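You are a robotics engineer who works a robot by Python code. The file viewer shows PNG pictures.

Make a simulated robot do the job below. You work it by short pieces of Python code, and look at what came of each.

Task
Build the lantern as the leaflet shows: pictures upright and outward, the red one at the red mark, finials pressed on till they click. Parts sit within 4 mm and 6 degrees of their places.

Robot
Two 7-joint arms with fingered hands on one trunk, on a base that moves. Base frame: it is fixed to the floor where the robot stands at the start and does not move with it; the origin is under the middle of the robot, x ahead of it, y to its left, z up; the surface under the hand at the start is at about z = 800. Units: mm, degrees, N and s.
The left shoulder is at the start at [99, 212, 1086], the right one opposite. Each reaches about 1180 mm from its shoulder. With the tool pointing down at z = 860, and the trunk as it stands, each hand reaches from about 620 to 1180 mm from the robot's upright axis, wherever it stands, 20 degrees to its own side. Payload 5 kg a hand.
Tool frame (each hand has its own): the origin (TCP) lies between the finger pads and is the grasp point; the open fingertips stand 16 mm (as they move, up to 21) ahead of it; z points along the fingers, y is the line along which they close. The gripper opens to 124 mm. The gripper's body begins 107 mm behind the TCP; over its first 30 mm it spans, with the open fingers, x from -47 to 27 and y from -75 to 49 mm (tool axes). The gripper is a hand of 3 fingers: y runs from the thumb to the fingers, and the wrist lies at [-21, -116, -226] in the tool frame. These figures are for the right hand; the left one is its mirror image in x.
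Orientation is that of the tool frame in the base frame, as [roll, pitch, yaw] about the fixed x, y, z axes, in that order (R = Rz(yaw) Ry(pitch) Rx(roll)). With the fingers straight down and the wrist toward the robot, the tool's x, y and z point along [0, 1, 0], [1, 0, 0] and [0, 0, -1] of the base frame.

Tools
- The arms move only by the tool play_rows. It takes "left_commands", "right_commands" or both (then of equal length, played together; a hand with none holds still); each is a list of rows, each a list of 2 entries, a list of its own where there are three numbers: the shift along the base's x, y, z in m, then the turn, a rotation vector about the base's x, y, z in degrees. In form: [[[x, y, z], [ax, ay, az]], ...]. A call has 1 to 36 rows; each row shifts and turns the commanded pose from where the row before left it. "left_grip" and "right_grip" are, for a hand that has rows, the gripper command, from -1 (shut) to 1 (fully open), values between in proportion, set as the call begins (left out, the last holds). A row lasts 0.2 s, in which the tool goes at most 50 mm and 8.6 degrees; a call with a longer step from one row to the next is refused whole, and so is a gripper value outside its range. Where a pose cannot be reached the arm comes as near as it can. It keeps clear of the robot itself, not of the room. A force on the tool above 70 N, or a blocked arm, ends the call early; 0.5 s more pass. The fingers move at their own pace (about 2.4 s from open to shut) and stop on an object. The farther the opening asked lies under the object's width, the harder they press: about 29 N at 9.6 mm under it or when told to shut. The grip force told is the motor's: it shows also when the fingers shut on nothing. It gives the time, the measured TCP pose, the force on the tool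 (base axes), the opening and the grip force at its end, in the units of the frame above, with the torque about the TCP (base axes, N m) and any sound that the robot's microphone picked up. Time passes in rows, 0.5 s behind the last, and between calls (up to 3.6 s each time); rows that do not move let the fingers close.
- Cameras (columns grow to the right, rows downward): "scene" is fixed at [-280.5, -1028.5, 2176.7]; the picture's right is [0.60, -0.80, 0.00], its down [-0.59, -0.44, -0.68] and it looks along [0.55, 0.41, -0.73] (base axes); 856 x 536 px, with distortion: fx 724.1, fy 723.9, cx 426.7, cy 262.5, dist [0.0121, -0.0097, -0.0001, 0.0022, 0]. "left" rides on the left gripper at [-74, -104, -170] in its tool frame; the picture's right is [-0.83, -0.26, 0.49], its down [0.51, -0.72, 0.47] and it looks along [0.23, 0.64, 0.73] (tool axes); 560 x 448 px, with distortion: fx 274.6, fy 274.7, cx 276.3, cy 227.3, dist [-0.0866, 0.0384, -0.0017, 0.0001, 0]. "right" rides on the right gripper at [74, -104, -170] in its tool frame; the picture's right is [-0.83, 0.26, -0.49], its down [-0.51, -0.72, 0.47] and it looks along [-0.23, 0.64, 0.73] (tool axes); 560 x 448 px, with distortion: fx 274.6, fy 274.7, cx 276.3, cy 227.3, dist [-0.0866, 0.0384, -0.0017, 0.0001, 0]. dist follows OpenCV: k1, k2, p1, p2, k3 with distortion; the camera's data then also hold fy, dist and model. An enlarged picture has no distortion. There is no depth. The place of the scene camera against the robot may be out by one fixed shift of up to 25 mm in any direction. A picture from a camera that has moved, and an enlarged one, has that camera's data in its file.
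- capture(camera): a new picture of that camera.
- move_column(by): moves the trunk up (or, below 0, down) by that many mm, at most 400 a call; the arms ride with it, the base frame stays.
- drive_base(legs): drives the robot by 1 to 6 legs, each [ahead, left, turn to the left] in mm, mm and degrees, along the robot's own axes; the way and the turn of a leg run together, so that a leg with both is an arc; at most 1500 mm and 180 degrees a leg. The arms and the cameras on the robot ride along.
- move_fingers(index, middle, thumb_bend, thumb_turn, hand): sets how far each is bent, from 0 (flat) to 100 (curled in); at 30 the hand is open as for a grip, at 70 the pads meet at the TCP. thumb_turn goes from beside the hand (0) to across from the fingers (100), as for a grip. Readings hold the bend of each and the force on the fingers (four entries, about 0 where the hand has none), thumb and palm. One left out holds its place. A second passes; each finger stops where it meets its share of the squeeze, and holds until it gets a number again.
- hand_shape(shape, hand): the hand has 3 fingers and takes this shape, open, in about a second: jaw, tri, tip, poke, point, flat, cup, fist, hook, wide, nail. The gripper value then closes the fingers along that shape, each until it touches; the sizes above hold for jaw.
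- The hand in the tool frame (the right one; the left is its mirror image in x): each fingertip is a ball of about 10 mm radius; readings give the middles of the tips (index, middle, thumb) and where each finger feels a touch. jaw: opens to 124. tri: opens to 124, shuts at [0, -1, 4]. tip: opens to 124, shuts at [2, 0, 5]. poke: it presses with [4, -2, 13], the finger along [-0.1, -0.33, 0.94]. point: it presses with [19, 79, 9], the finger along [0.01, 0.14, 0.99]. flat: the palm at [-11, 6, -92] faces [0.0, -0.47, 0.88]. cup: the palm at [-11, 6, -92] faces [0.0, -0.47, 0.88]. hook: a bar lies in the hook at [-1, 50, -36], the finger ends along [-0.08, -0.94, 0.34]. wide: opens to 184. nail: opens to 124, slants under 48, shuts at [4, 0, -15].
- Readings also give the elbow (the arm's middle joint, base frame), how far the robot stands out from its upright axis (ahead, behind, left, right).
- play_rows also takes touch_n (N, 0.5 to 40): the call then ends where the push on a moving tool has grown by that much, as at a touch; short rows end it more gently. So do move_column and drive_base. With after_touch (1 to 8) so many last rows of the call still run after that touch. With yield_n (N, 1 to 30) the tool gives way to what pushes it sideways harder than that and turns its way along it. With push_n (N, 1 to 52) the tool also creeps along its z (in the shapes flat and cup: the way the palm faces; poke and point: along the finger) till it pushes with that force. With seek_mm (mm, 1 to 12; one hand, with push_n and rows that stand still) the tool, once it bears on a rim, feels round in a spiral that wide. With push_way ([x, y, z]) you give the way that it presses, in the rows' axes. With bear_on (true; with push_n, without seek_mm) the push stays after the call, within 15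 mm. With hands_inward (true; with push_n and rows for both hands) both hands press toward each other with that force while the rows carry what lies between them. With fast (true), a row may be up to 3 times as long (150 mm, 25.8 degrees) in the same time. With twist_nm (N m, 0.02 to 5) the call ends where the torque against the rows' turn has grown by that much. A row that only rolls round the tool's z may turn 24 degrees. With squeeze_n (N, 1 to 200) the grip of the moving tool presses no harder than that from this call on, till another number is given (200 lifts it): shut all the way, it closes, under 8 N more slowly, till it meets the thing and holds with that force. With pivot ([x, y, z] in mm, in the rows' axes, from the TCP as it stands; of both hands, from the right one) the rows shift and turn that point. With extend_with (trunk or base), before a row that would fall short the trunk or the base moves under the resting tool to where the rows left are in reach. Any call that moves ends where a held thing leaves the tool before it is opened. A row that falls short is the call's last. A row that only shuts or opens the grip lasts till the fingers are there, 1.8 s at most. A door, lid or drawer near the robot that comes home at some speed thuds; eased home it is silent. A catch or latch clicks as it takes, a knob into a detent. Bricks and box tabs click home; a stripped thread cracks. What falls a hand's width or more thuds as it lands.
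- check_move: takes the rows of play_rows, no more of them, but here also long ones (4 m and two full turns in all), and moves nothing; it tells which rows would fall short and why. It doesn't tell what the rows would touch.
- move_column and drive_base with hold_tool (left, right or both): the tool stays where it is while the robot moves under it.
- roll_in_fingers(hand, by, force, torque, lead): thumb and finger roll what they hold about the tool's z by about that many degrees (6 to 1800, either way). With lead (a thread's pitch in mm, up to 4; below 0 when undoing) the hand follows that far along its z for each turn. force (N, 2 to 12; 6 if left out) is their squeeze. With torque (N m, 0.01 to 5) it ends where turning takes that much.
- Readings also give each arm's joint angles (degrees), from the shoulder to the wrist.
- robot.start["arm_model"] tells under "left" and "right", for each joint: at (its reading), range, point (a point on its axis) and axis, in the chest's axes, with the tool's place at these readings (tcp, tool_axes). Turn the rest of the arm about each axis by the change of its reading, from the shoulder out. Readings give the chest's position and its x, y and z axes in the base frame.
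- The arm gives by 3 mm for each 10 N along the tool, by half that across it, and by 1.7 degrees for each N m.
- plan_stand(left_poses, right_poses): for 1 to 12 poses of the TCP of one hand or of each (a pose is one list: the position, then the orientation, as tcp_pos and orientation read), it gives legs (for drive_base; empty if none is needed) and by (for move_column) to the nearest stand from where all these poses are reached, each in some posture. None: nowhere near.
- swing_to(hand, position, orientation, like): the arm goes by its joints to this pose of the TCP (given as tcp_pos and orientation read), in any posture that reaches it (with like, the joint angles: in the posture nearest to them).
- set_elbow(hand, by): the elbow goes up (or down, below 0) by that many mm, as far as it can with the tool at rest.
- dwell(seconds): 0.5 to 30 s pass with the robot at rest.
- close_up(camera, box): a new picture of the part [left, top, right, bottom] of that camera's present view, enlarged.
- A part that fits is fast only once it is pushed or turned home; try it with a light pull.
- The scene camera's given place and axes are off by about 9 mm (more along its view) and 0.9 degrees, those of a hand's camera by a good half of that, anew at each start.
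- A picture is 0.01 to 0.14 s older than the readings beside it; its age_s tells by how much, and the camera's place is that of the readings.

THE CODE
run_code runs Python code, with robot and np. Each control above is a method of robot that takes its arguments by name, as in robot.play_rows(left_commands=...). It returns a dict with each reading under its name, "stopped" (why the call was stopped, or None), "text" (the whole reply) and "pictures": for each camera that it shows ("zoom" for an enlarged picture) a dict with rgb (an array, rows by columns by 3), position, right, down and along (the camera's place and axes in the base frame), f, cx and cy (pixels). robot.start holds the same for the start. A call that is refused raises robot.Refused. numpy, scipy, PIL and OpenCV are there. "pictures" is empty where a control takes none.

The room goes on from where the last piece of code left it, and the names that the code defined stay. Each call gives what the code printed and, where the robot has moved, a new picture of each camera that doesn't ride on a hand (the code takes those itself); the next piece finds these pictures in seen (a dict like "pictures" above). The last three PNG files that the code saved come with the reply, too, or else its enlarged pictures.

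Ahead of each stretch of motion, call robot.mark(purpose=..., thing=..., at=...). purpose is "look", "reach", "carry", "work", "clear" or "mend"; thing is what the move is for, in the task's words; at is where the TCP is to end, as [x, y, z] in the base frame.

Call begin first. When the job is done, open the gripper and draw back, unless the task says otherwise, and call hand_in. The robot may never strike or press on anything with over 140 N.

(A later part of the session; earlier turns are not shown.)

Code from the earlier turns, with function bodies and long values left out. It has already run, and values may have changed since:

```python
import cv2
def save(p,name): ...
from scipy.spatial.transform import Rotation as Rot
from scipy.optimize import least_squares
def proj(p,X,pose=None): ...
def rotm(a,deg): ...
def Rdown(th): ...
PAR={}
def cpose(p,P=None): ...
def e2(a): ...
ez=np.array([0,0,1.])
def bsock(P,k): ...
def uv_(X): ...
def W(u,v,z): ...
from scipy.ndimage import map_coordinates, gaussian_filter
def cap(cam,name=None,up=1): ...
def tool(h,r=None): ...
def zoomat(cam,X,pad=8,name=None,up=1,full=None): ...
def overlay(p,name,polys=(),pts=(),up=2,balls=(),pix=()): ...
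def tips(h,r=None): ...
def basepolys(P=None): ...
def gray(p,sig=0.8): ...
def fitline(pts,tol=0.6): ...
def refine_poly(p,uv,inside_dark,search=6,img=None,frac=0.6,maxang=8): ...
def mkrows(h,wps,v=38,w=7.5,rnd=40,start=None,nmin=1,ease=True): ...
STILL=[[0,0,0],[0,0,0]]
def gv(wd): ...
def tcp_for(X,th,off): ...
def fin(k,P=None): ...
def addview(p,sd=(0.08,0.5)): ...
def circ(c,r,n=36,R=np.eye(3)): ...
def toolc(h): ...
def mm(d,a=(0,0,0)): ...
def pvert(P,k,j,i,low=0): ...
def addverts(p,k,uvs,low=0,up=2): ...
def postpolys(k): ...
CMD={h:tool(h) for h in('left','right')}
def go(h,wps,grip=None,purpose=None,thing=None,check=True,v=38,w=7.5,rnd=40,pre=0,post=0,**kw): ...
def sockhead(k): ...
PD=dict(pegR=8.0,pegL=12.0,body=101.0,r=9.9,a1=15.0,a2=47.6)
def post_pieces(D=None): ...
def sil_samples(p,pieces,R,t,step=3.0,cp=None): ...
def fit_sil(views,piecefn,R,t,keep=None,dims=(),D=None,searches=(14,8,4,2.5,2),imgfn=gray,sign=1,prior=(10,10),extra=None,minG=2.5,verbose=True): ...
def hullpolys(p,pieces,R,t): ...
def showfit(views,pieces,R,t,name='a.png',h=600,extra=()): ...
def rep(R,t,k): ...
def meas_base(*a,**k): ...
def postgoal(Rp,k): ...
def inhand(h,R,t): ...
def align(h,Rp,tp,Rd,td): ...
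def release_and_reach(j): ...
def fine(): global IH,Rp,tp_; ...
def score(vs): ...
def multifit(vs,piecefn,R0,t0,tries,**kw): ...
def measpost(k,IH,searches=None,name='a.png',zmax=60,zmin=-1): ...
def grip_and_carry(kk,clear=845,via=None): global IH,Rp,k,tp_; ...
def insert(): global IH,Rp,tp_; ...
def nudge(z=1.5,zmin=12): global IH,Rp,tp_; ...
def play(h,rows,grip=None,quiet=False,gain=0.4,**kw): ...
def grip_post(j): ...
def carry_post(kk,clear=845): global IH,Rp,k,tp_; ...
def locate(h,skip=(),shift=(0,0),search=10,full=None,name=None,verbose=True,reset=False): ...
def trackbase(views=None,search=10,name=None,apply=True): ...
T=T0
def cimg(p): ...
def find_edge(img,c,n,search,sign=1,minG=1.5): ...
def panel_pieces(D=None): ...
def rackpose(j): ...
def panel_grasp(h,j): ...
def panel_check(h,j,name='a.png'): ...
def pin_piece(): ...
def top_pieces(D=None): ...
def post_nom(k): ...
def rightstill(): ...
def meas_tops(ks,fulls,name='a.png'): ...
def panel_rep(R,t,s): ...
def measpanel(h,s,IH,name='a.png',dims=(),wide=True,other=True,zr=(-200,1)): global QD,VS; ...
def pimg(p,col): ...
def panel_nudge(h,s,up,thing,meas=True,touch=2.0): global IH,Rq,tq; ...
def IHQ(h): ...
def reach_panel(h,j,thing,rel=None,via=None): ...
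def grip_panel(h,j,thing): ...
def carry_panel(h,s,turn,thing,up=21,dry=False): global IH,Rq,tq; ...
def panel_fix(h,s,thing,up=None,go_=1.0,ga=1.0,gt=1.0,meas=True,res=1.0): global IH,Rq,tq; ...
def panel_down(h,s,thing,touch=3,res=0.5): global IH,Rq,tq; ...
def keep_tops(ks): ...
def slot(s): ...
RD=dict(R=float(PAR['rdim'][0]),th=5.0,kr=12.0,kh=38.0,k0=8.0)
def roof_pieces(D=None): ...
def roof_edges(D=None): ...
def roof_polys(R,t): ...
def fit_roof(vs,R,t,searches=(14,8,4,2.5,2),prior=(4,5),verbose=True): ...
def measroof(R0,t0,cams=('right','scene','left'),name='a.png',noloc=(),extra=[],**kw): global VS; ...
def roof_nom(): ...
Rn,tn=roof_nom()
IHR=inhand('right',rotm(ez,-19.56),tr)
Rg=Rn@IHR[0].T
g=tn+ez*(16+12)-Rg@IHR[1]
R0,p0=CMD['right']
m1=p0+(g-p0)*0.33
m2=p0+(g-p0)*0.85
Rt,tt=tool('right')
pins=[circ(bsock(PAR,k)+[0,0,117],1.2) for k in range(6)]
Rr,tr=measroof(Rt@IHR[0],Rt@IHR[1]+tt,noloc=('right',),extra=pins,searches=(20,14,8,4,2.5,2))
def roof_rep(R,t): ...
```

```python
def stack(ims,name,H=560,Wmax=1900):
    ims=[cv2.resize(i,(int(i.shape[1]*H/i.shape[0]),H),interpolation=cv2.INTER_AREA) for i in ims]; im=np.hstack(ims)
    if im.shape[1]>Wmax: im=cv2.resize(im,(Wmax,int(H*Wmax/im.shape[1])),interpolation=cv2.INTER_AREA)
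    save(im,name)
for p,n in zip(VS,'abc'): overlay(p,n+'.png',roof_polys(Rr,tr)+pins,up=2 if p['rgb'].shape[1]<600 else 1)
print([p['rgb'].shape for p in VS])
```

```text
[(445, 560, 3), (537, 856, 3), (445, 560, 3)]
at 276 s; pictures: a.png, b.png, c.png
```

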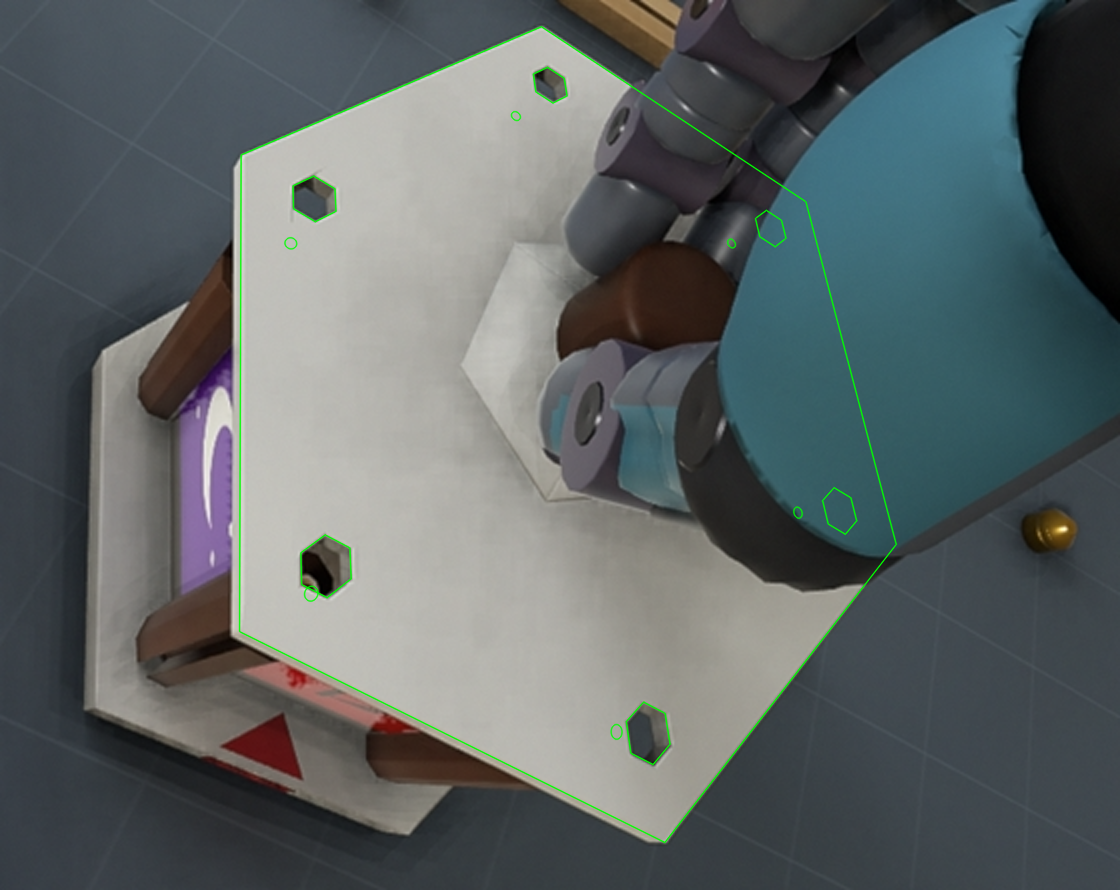

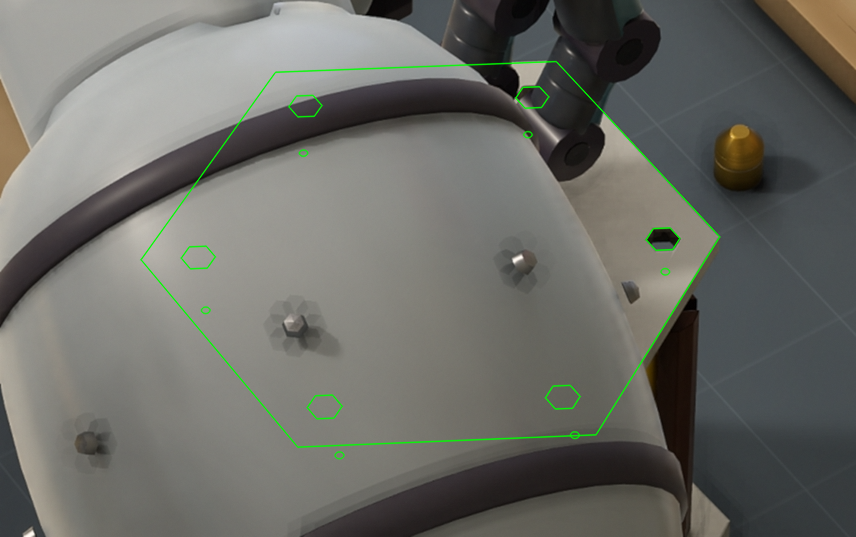

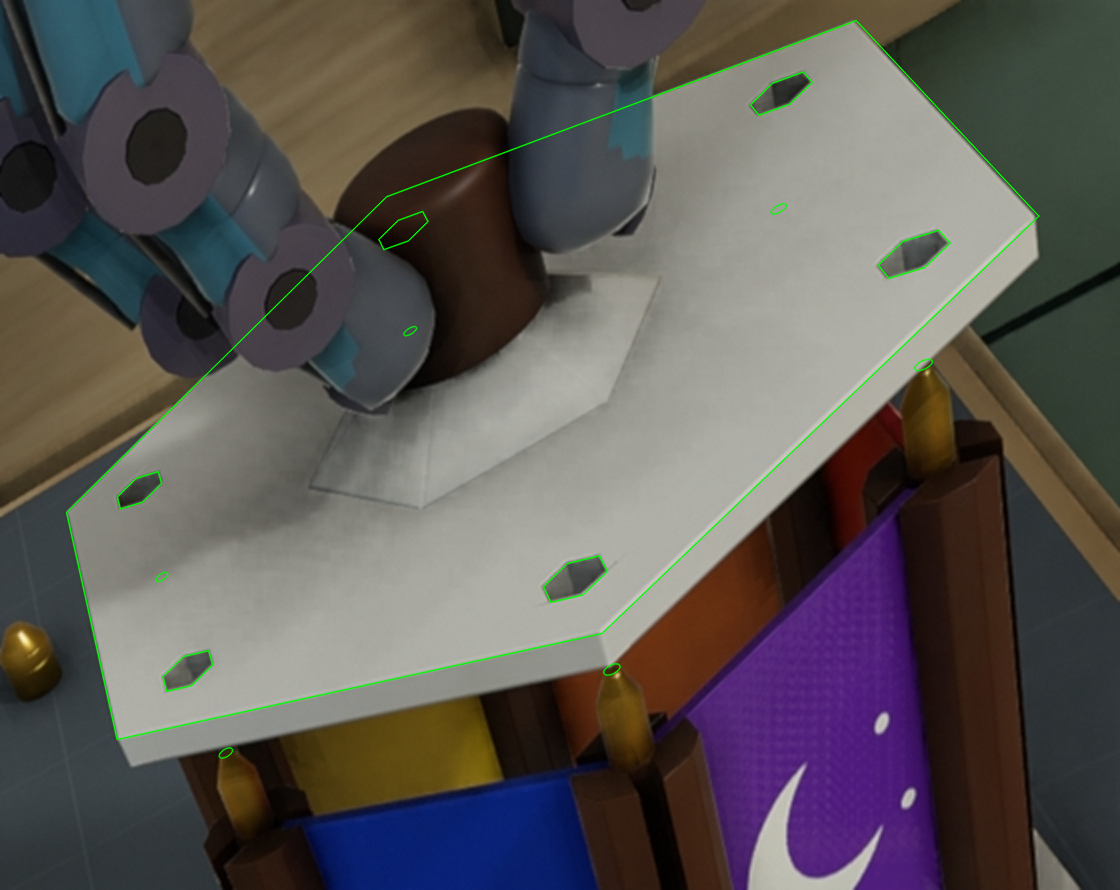

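```python
RD['th']=6.0
def roof_corr(up=None,gt=1.0,res=1.0):
    Rn,tn=roof_nom(); bot=tr-Rr[:,2]*RD['th']; e=bot-(tn-ez*RD['th']); a=Rot.from_matrix(Rr@Rn.T).as_rotvec()
    aw=-a*[gt,gt,1]; dR=Rot.from_rotvec(aw).as_matrix(); Rc,tc=toolc('right')
    resid=res*(tool('right')[1]-CMD['right'][1])
    d=bot-e*[1,1,0]+dR@(tc-bot)-tc+resid*[1,1,0]
    dz=0 if up is None else up-e[2]+resid[2]
    return d,np.degrees(aw),dz,e
d,aw,dz,e=roof_corr(up=18.5,gt=0.8); print(d,aw,dz)
robot.mark(purpose='carry',thing='roof',at=(tool('right')[1]+d+ez*dz).tolist())
IHR=inhand('right',Rr,tr)
play('right',[mm((d+ez*dz)/3,aw/3)]*3,touch_n=3)
Rt,tt=tool('right')
Rr,tr=measroof(Rt@IHR[0],Rt@IHR[1]+tt,noloc=('right',),extra=pins,searches=(14,8,4,2.5,2)); roof_rep(Rr,tr)
stack([overlay(p,None,roof_polys(Rr,tr)+pins,up=2) for p in (VS[0],VS[2])],'a.png',H=750)
```

```text
[-1.8  -0.93 -0.01] [-0.37 -0.89  2.37] -9.260460616857358
t 276.5 right [574.5, -366.5, 983.6] [178.9, 0.2, 75.1] err [0.16 0.12 0.2 ] [-0.24 -0.08 -0.19] F [0.2, 0.3, -1.7] w 15.3 g 17.8 elbow [210.2, -698.7, 1065.2]
    q [90.9, 36.9, -63.0, 124.1, 40.4, -96.6, 65.8] tips [[7.8, 13.2, 4.7], [-16.4, 16.8, 4.9], [1.2, -21.1, 2.3]] ff [9.3, 10.0, 0.0, 0.0, 15.0, 0.0] touch [[2.3, 8.3, 5.7], [-12.9, 10.8, 5.2], [-3.7, -13.9, 4.3]]
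roof fit [('right', 152, 112, 0.49), ('scene', 67, 57, 0.42), ('left', 209, 181, 0.45)]
roof off [-0.42 -0.09 18.53] rot [-0.2   0.15 -0.33]
at 276 s; pictures: scene, a.png
```

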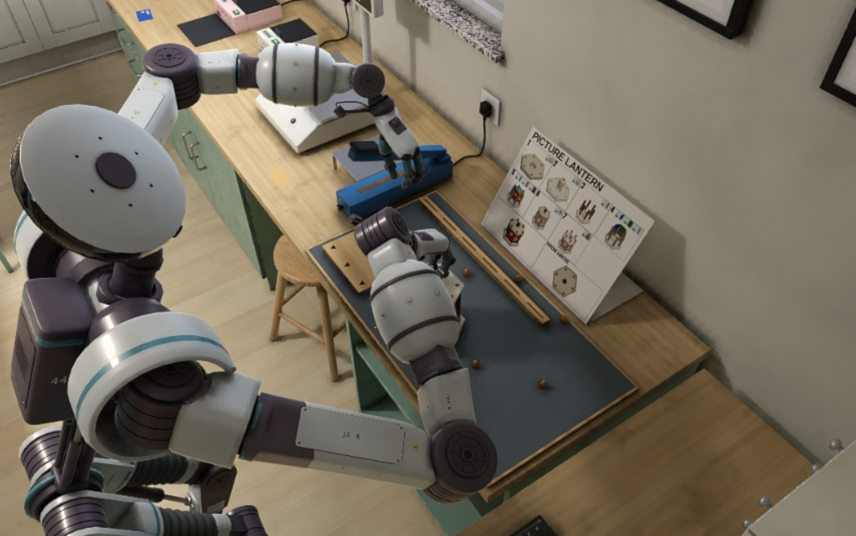

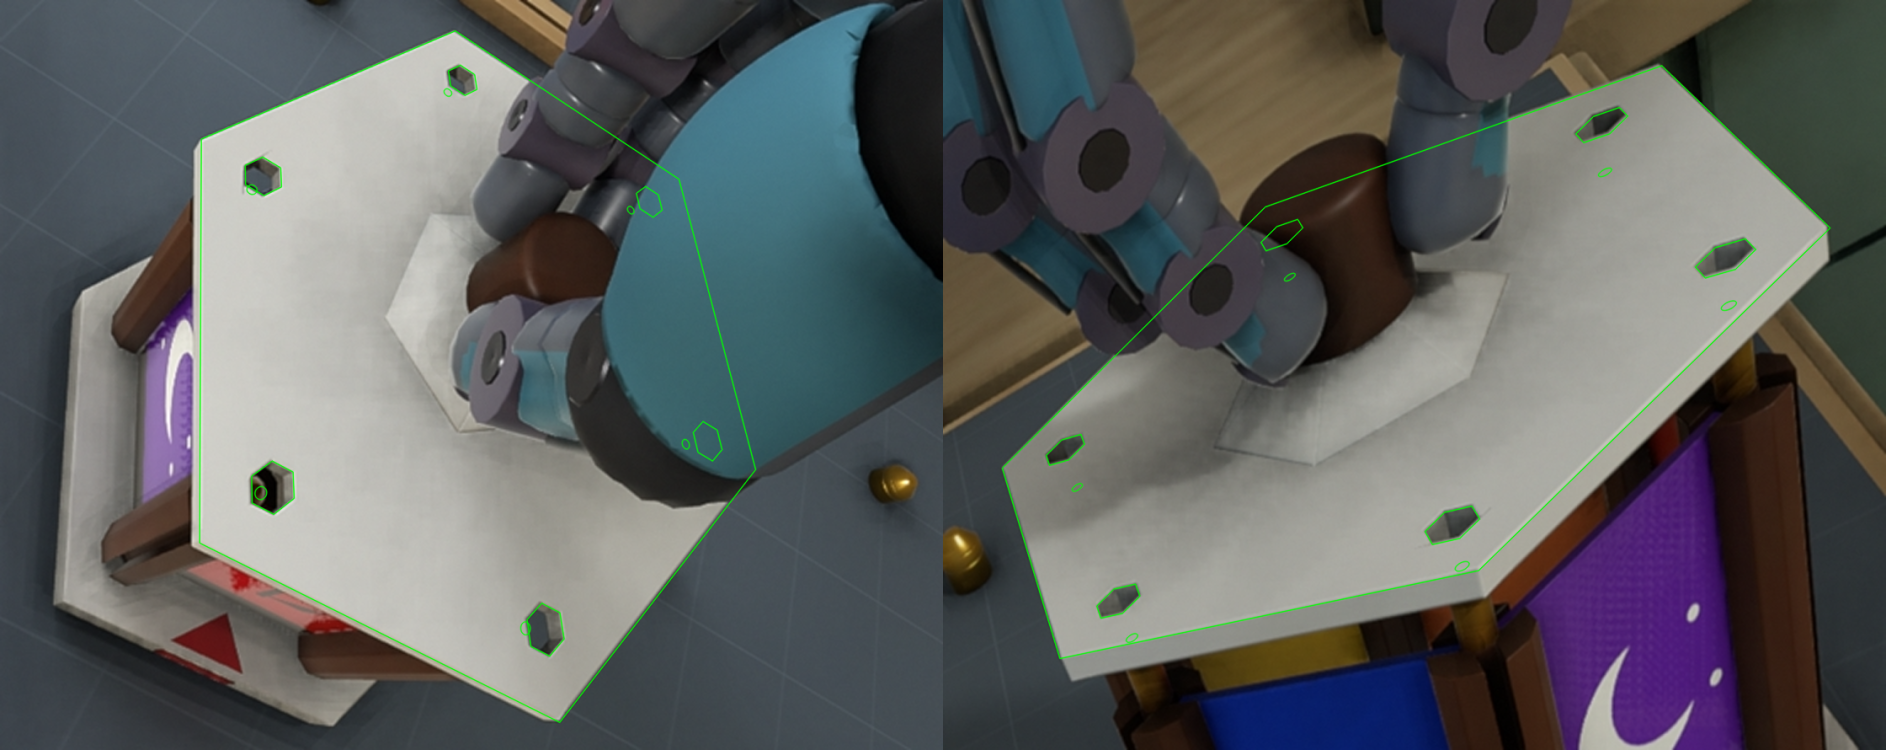

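```python
d,aw,dz,e=roof_corr(up=0,gt=0,res=0.5); print(d,aw,dz)
robot.mark(purpose='carry',thing='roof',at=(tool('right')[1]+d+ez*dz).tolist())
IHR=inhand('right',Rr,tr); z0=tool('right')[1][2]
r=play('right',[mm(d-ez*2,aw)]+[mm([0,0,-2.5])]*8,touch_n=5)
print('down',z0-tool('right')[1][2])
trackbase(search=5)
Rt,tt=tool('right')
Rr,tr=measroof(Rt@IHR[0],Rt@IHR[1]+tt,noloc=('right',),extra=pins,searches=(14,8,4,2.5,2)); roof_rep(Rr,tr)
stack([overlay(p,None,roof_polys(Rr,tr)+pins,up=2) for p in (VS[0],VS[2])],'a.png',H=750)
```

```text
[0.44 0.14 0.  ] [ 0.   -0.    0.33] -18.469815105960095
t 279.1 right [576.6, -366.4, 965.1] [178.9, 0.1, 75.6] err [1.76 0.03 3.62] [-0.04 -0.07  0.05] F [0.7, 0.4, 0.2] w 15.2 g 18.1 elbow [205.8, -696.6, 1057.6]
    q [89.3, 37.2, -63.6, 123.8, 38.8, -94.9, 65.3] tips [[7.8, 13.2, 4.7], [-16.4, 16.8, 4.9], [0.6, -20.5, 3.0]] ff [9.1, 11.2, 0.0, 0.1, 16.3, 0.0] touch [[3.3, 9.9, 5.5], [-12.9, 10.8, 5.0], [-2.4, -14.4, 4.4]]
    STOP stopped in row 9 (right hand): the force on the tool changed by as much as was asked; the commanded pose now lies on the row's line, as far along as the tool got {}
down 18.5
base moved by [-0.18 -0.15  0.36] now [ 573.26 -371.59  -16.99] 33 32 0.27
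roof fit [('right', 116, 93, 0.45), ('scene', 20, 14, 0.47), ('left', 105, 86, 0.46)]
roof off [ 0.35  0.15 -0.92] rot [-2.56  0.32 -0.24]
at 279 s; pictures: scene, a.png
```

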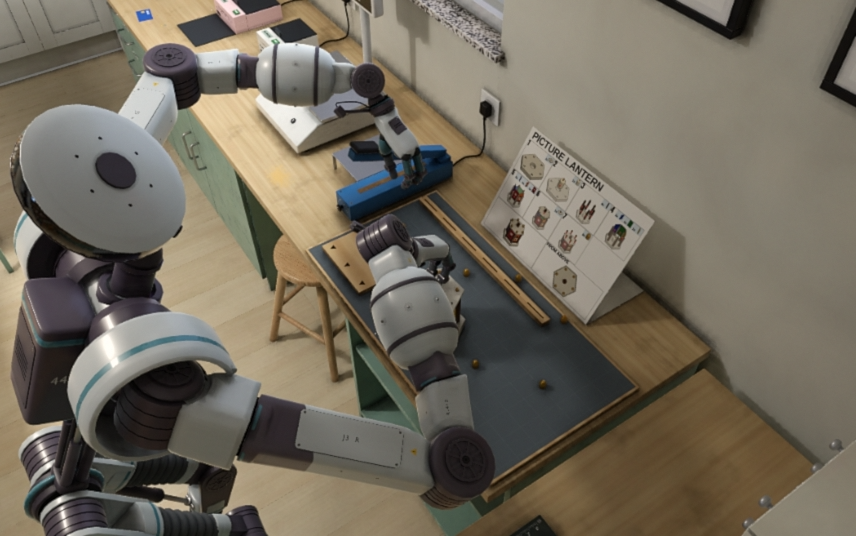

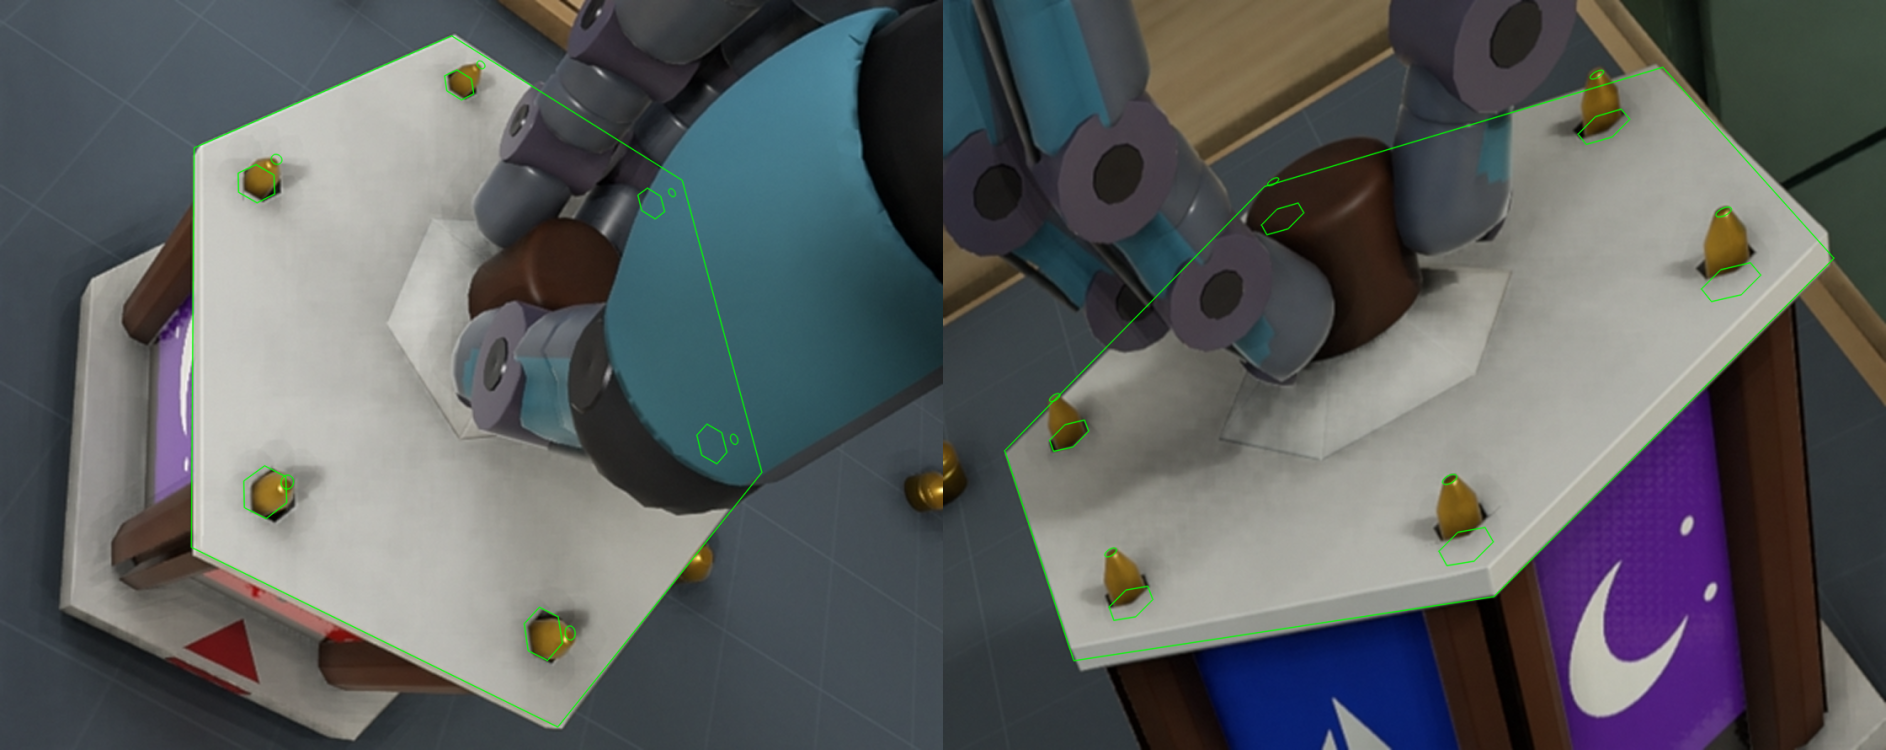

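```python
p0=tool('right')[1]; f4=np.array(fin(4)); hv=np.r_[f4[:2],985]
robot.mark(purpose='clear',thing='roof',at=hv.tolist())
play('right',[STILL],grip=gv(42),quiet=True)
go('right',[(CMD['right'][1]+[0,0,58],None),(hv,T+75)],purpose='clear',thing='roof',rnd=20,v=36)
sc=cap('scene'); trackbase(search=5)
pr=cap('right','a.png',2); pl=cap('left'); locate('right',full=pr,search=8); locate('left',full=pl,search=8)
z=zoomat('scene',[W(935,-150,810),W(935,-350,830),W(880,-150,810),W(970,-350,830)],4,full=sc,name='b.png',up=2)
z=zoomat('right',[f4+[0,0,2],f4-[0,0,22]],14,full=pr,name='c.png',up=2)
```

```text
t 283.6 right [588.1, -672.1, 984.9] [179.8, 0.0, 145.4] err [-2.33  1.33 -0.1 ] [ 0.16 -0.11 -0.01] F [0.4, -0.7, 0.3] w 42.9 g 0.0 elbow [107.1, -767.3, 1108.4]
    q [90.8, 52.1, -50.9, 82.8, 100.4, -81.1, -51.3] tips [[8.8, 30.5, 4.9], [-15.0, 31.5, 3.9], [1.1, -32.4, 4.0]] ff [0.1, 0.0, 0.1, 0.0, 0.0, 0.1] touch None
base moved by [ 0.34  0.28 -0.36] now [ 573.6  -371.31  -17.36] 128 120 0.43
  located right109 113 99 [-0.   -0.02 -0.02  0.1   0.16 -0.11] rms 0.32
  located left109 163 158 [-0.04  0.08 -0.   -0.28  0.05  0.36] rms 0.21
at 284 s; pictures: scene, a.png, b.png, c.png
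```

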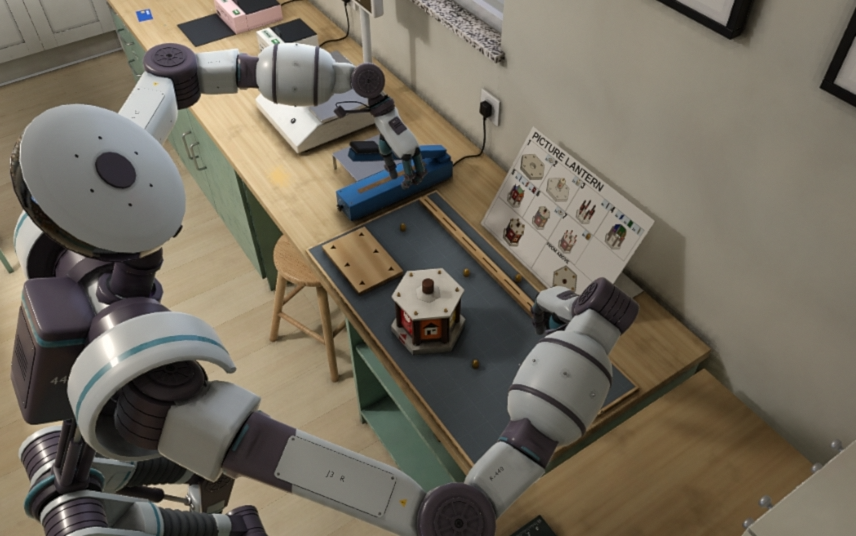

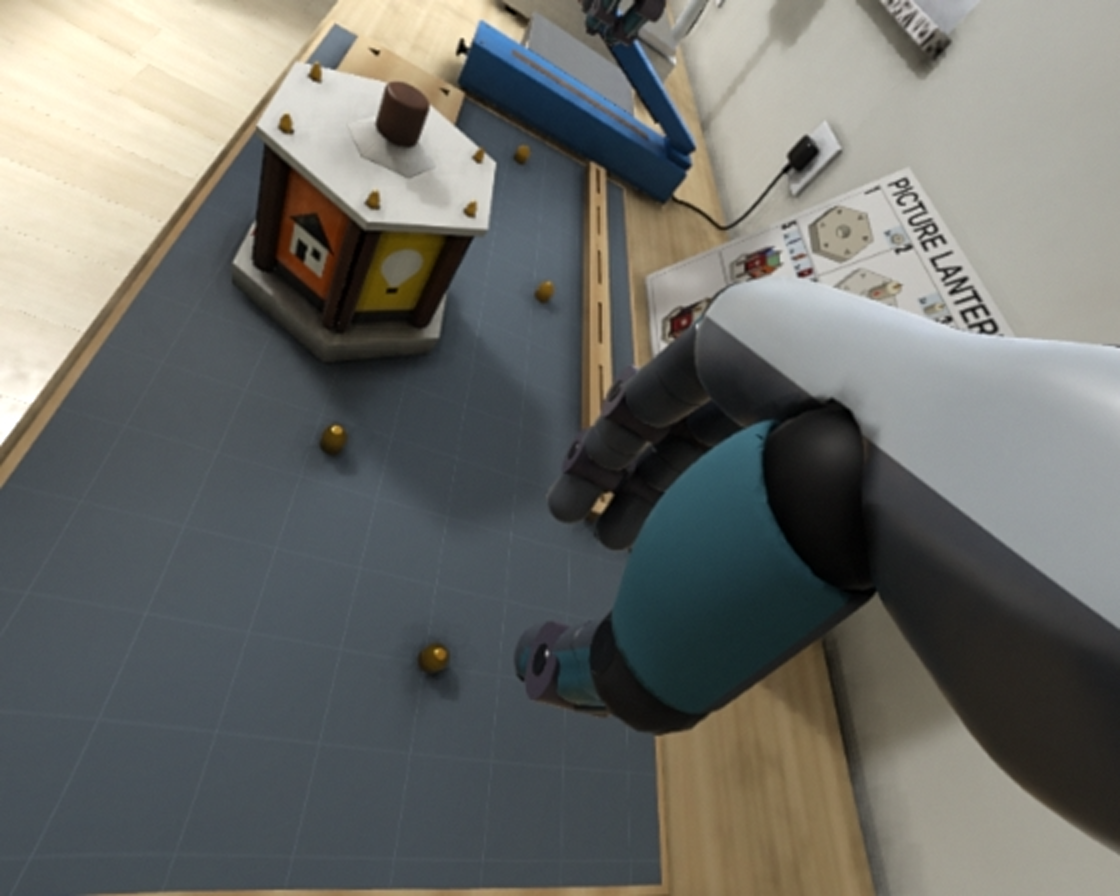

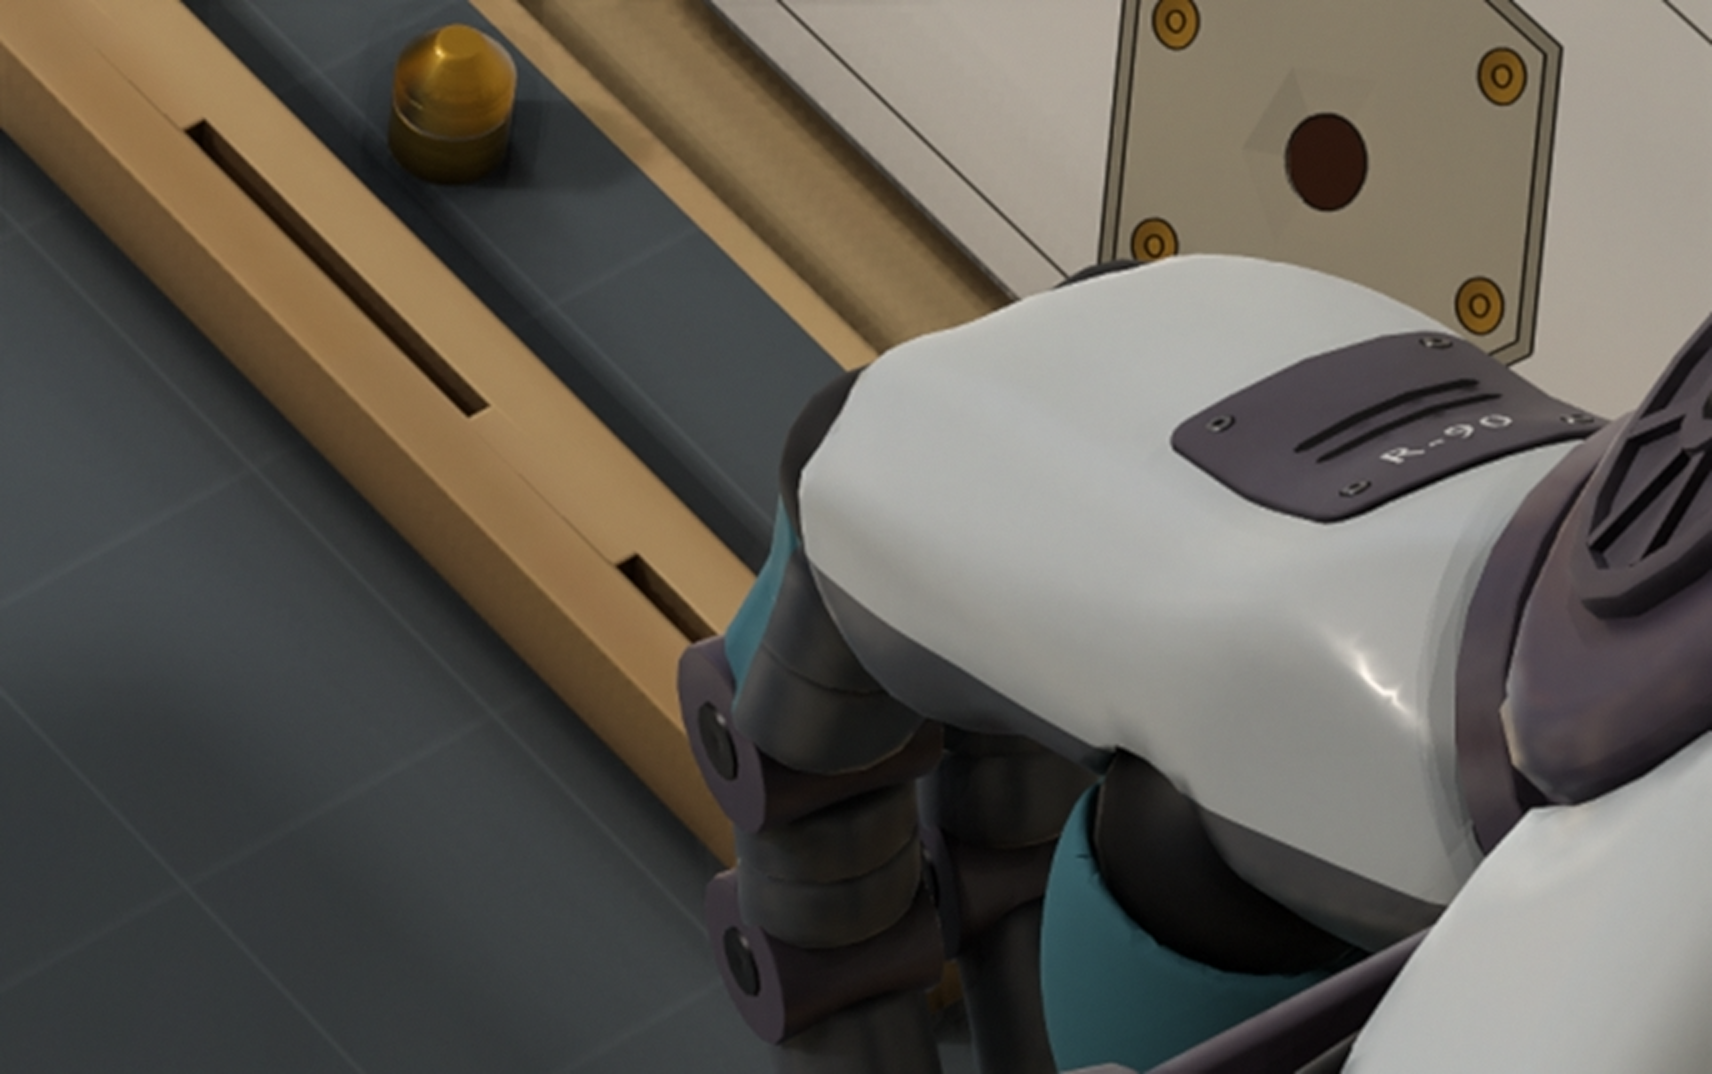

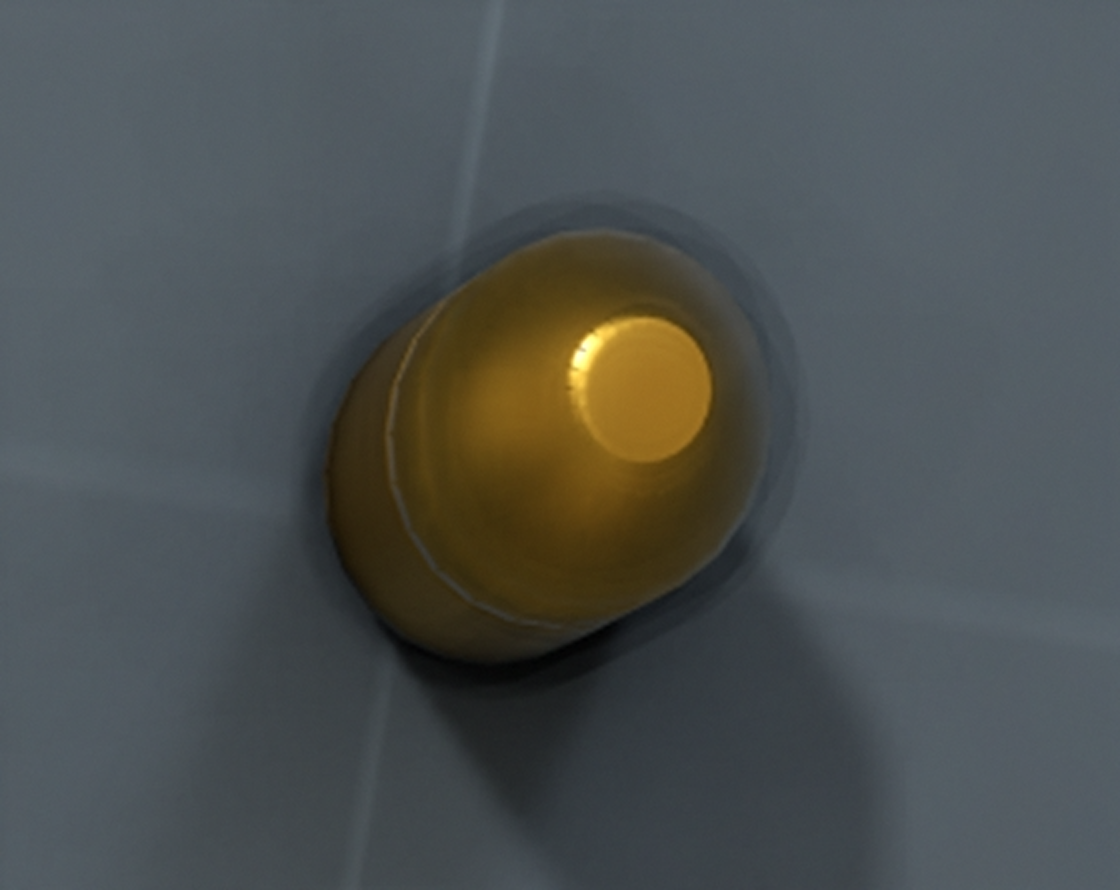

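```python
FD=dict(r=8.1,h1=13.0,r2=5.8,h2=17.0,rt=2.8,H=20.0)
def fin_pieces(D=None):
    D=D or FD; b=np.arange(20)*18
    return [np.array([r_*e2(x)+[0,0,z] for r_,z in((D['r'],0),(D['r'],D['h1']),(D['r2'],D['h2']),(D['rt'],D['H'])) for x in b])]
def yimg(p):
    if '_y' not in p:
        a=p['rgb'].astype(float); p['_y']=gaussian_filter(200*(a[...,0]-a[...,2])/(a[...,0]+a[...,2]+20),0.8)
    return p['_y']
MAT=808.8
def fitfin(t0,fulls,R0=np.eye(3),dims=(),prior=(0.2,6),searches=(24,14,8,4,2.5,2),pad=9,keep=None,imgfn=yimg,sign=-1,minG=4,extra=None):
    X=fin_pieces()[0]@R0.T+t0
    vs=[zoomat(f['cam'],X,pad,full=f) for f in fulls]
    R,t,D=fit_sil(vs,fin_pieces,R0,t0,D=FD,dims=dims,searches=searches,imgfn=imgfn,sign=sign,prior=prior,minG=minG,keep=keep,extra=extra)
    ims=[overlay(p,None,hullpolys(p,fin_pieces(D),R,t),pix=p.get('_e',[]) if False else None) if False else overlay(p,None,hullpolys(p,fin_pieces(D),R,t)) for p in vs]
    return R,t,D,ims
FP={}; allims=[]
for k,fs in ((2,[sc,pl,pr]),(1,[sc,pl,pr])):
    R,t,D,ims=fitfin(np.r_[fin(k)[:2],MAT],fs,dims=('r','h1','r2','h2','rt','H')); print(k,t); FP[k]=t; allims.append(ims)
stack(allims[0],'a.png'); stack(allims[1],'b.png')
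```

```text
fit [('scene', 81, 64, 0.48), ('left', 122, 107, 0.5), ('right', 79, 50, 0.47)] {'r': np.float64(7.84), 'h1': np.float64(12.46), 'r2': np.float64(3.03), 'h2': np.float64(19.89), 'rt': np.float64(2.4), 'H': np.float64(20.49)}
2 [ 765.57 -348.54  808.78]
fit [('scene', 49, 30, 0.54), ('left', 129, 103, 0.51), ('right', 104, 92, 0.41)] {'r': np.float64(7.85), 'h1': np.float64(12.57), 'r2': np.float64(7.6), 'h2': np.float64(13.39), 'rt': np.float64(2.99), 'H': np.float64(19.68)}
1 [ 800.28 -117.49  809.37]
at 284 s; pictures: a.png, b.png
```

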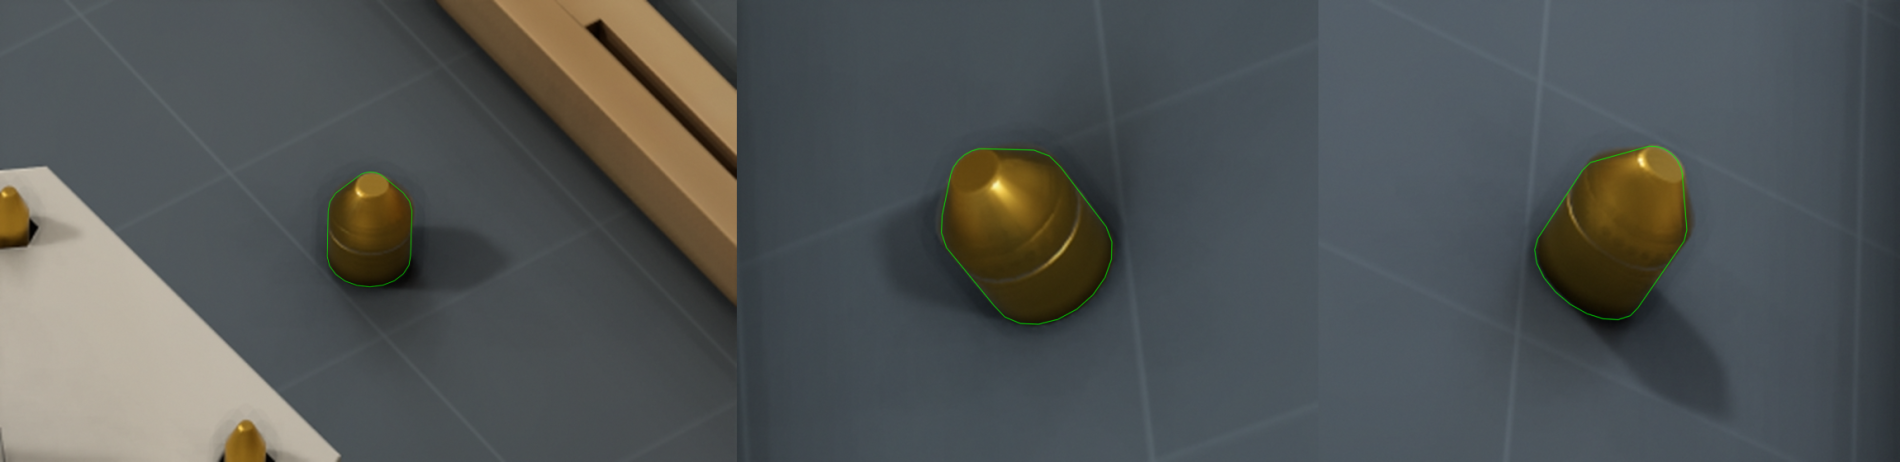

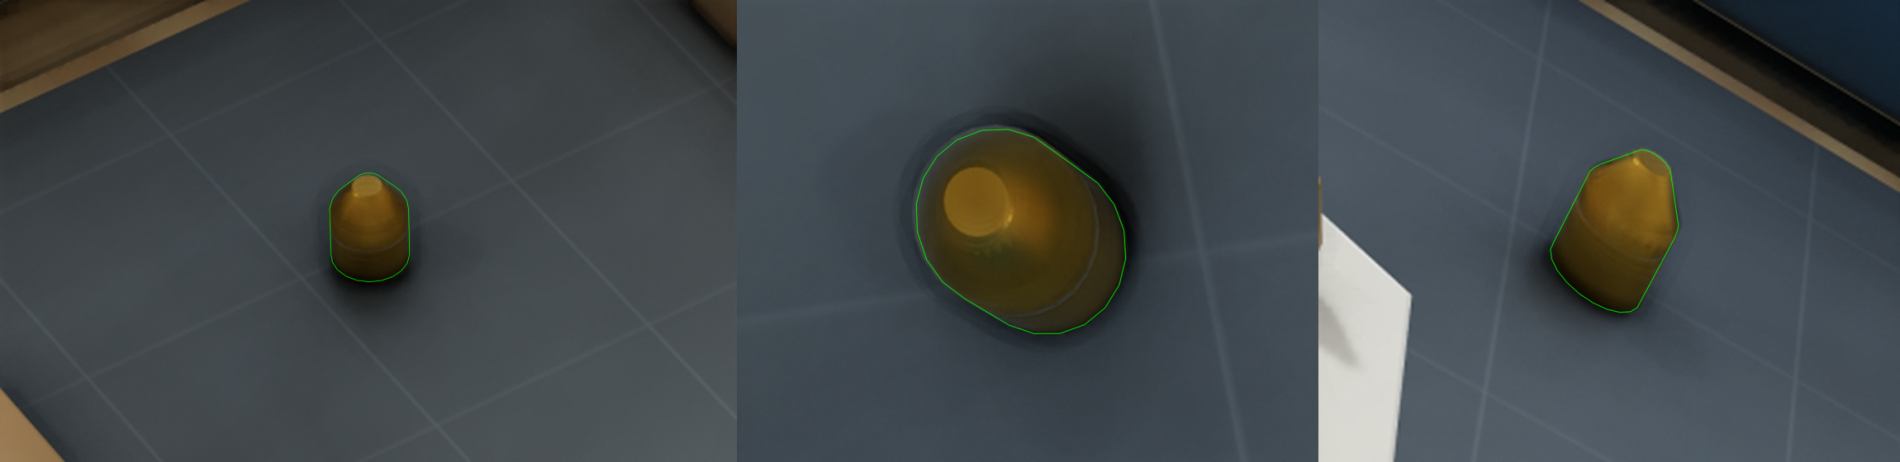

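```python
FD.update(r=7.9,h1=12.6,r2=5.6,h2=16.3,rt=3.0,H=20.0); MAT=809.0
FP[1][2]=MAT; FP[2][2]=MAT
Rg=Rdown(T-75); g=FP[1]+ez*42-Rg@np.array([-3,0,0])
robot.mark(purpose='reach',thing='finial',at=(FP[1]+ez*15.5).tolist())
r=robot.hand_shape(shape='tip',hand='left'); print(r['text'][:900])
r=go('left',[(g,Rg)],grip=gv(32),purpose='reach',thing='finial',v=20)
pl=cap('left','a.png',2)
z=zoomat('scene',[g+[0,0,130],g-[0,0,45],g+[50,50,0],g-[50,50,0]],6,name='b.png',up=2)
```

```text
time: 284.5
left_tcp_pos: [800.2, -117.5, 990.1]
left_orientation: [179.7, 0.2, -4.6]
left_wrist_force: [-0.4, 0.8, 0.0]
left_wrist_torque: [-0.01, 0.0, -0.01]
left_width: 117.2
left_gripper_force: 0.1
left_shape: tip
left_bend: [31.0, 92.0, 30.0, 97.0]
left_finger forces: [0.0, 0.0, 0.1, 0.0, 0.0, 0.1]
left_fingertips: [[-1.5, 69.6, 3.2], [13.4, -3.7, -54.2], [0.0, -71.8, 2.1]]
left_joint angles: [125.8, 54.0, -104.4, 84.5, 125.6, -58.3, -55.4]
left_elbow: [520.0, 307.6, 1269.1]
right_tcp_pos: [588.1, -672.2, 984.9]
right_orientation: [179.9, 0.1, 145.3]
right_wrist_force: [0.1, 0.0, 0.4]
right_wrist_torque: [0.01, -0.01, 0.02]
right_width: 42.9
right_gripper_force: 0.1
right_shape: jaw
right_bend: [57.0, 57.0, 56.0, 100.0]
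right_finger forces: [0.0, 0.0, 0.0, 0.0, 0.1, 0.0]
right_fingertips: [[8.8, 30.5, 4.9], [-15.0, 31.5, 3.9], [1.1, -32.4, 4.0]]
right_joint angles: [90.8, 52.2, -50.
t 287.1 left [804.7, -118.4, 849.5] [179.7, 0.2, -4.6] err [ 1.43 -0.67 -1.5 ] [-0.28  0.22 -0.01] F [-1.0, -0.2, 0.4] w 30.3 g 0.0 elbow [533.1, 289.7, 1206.3]
    q [115.6, 51.6, -105.6, 80.4, 125.8, -50.1, -62.8] tips [[-1.4, 23.8, 5.0], [13.1, -4.5, -57.7], [-0.2, -24.7, 3.2]] ff [0.0, 0.0, 0.0, 0.0, 0.1, 0.0] touch None
at 287 s; pictures: scene, a.png, b.png
```

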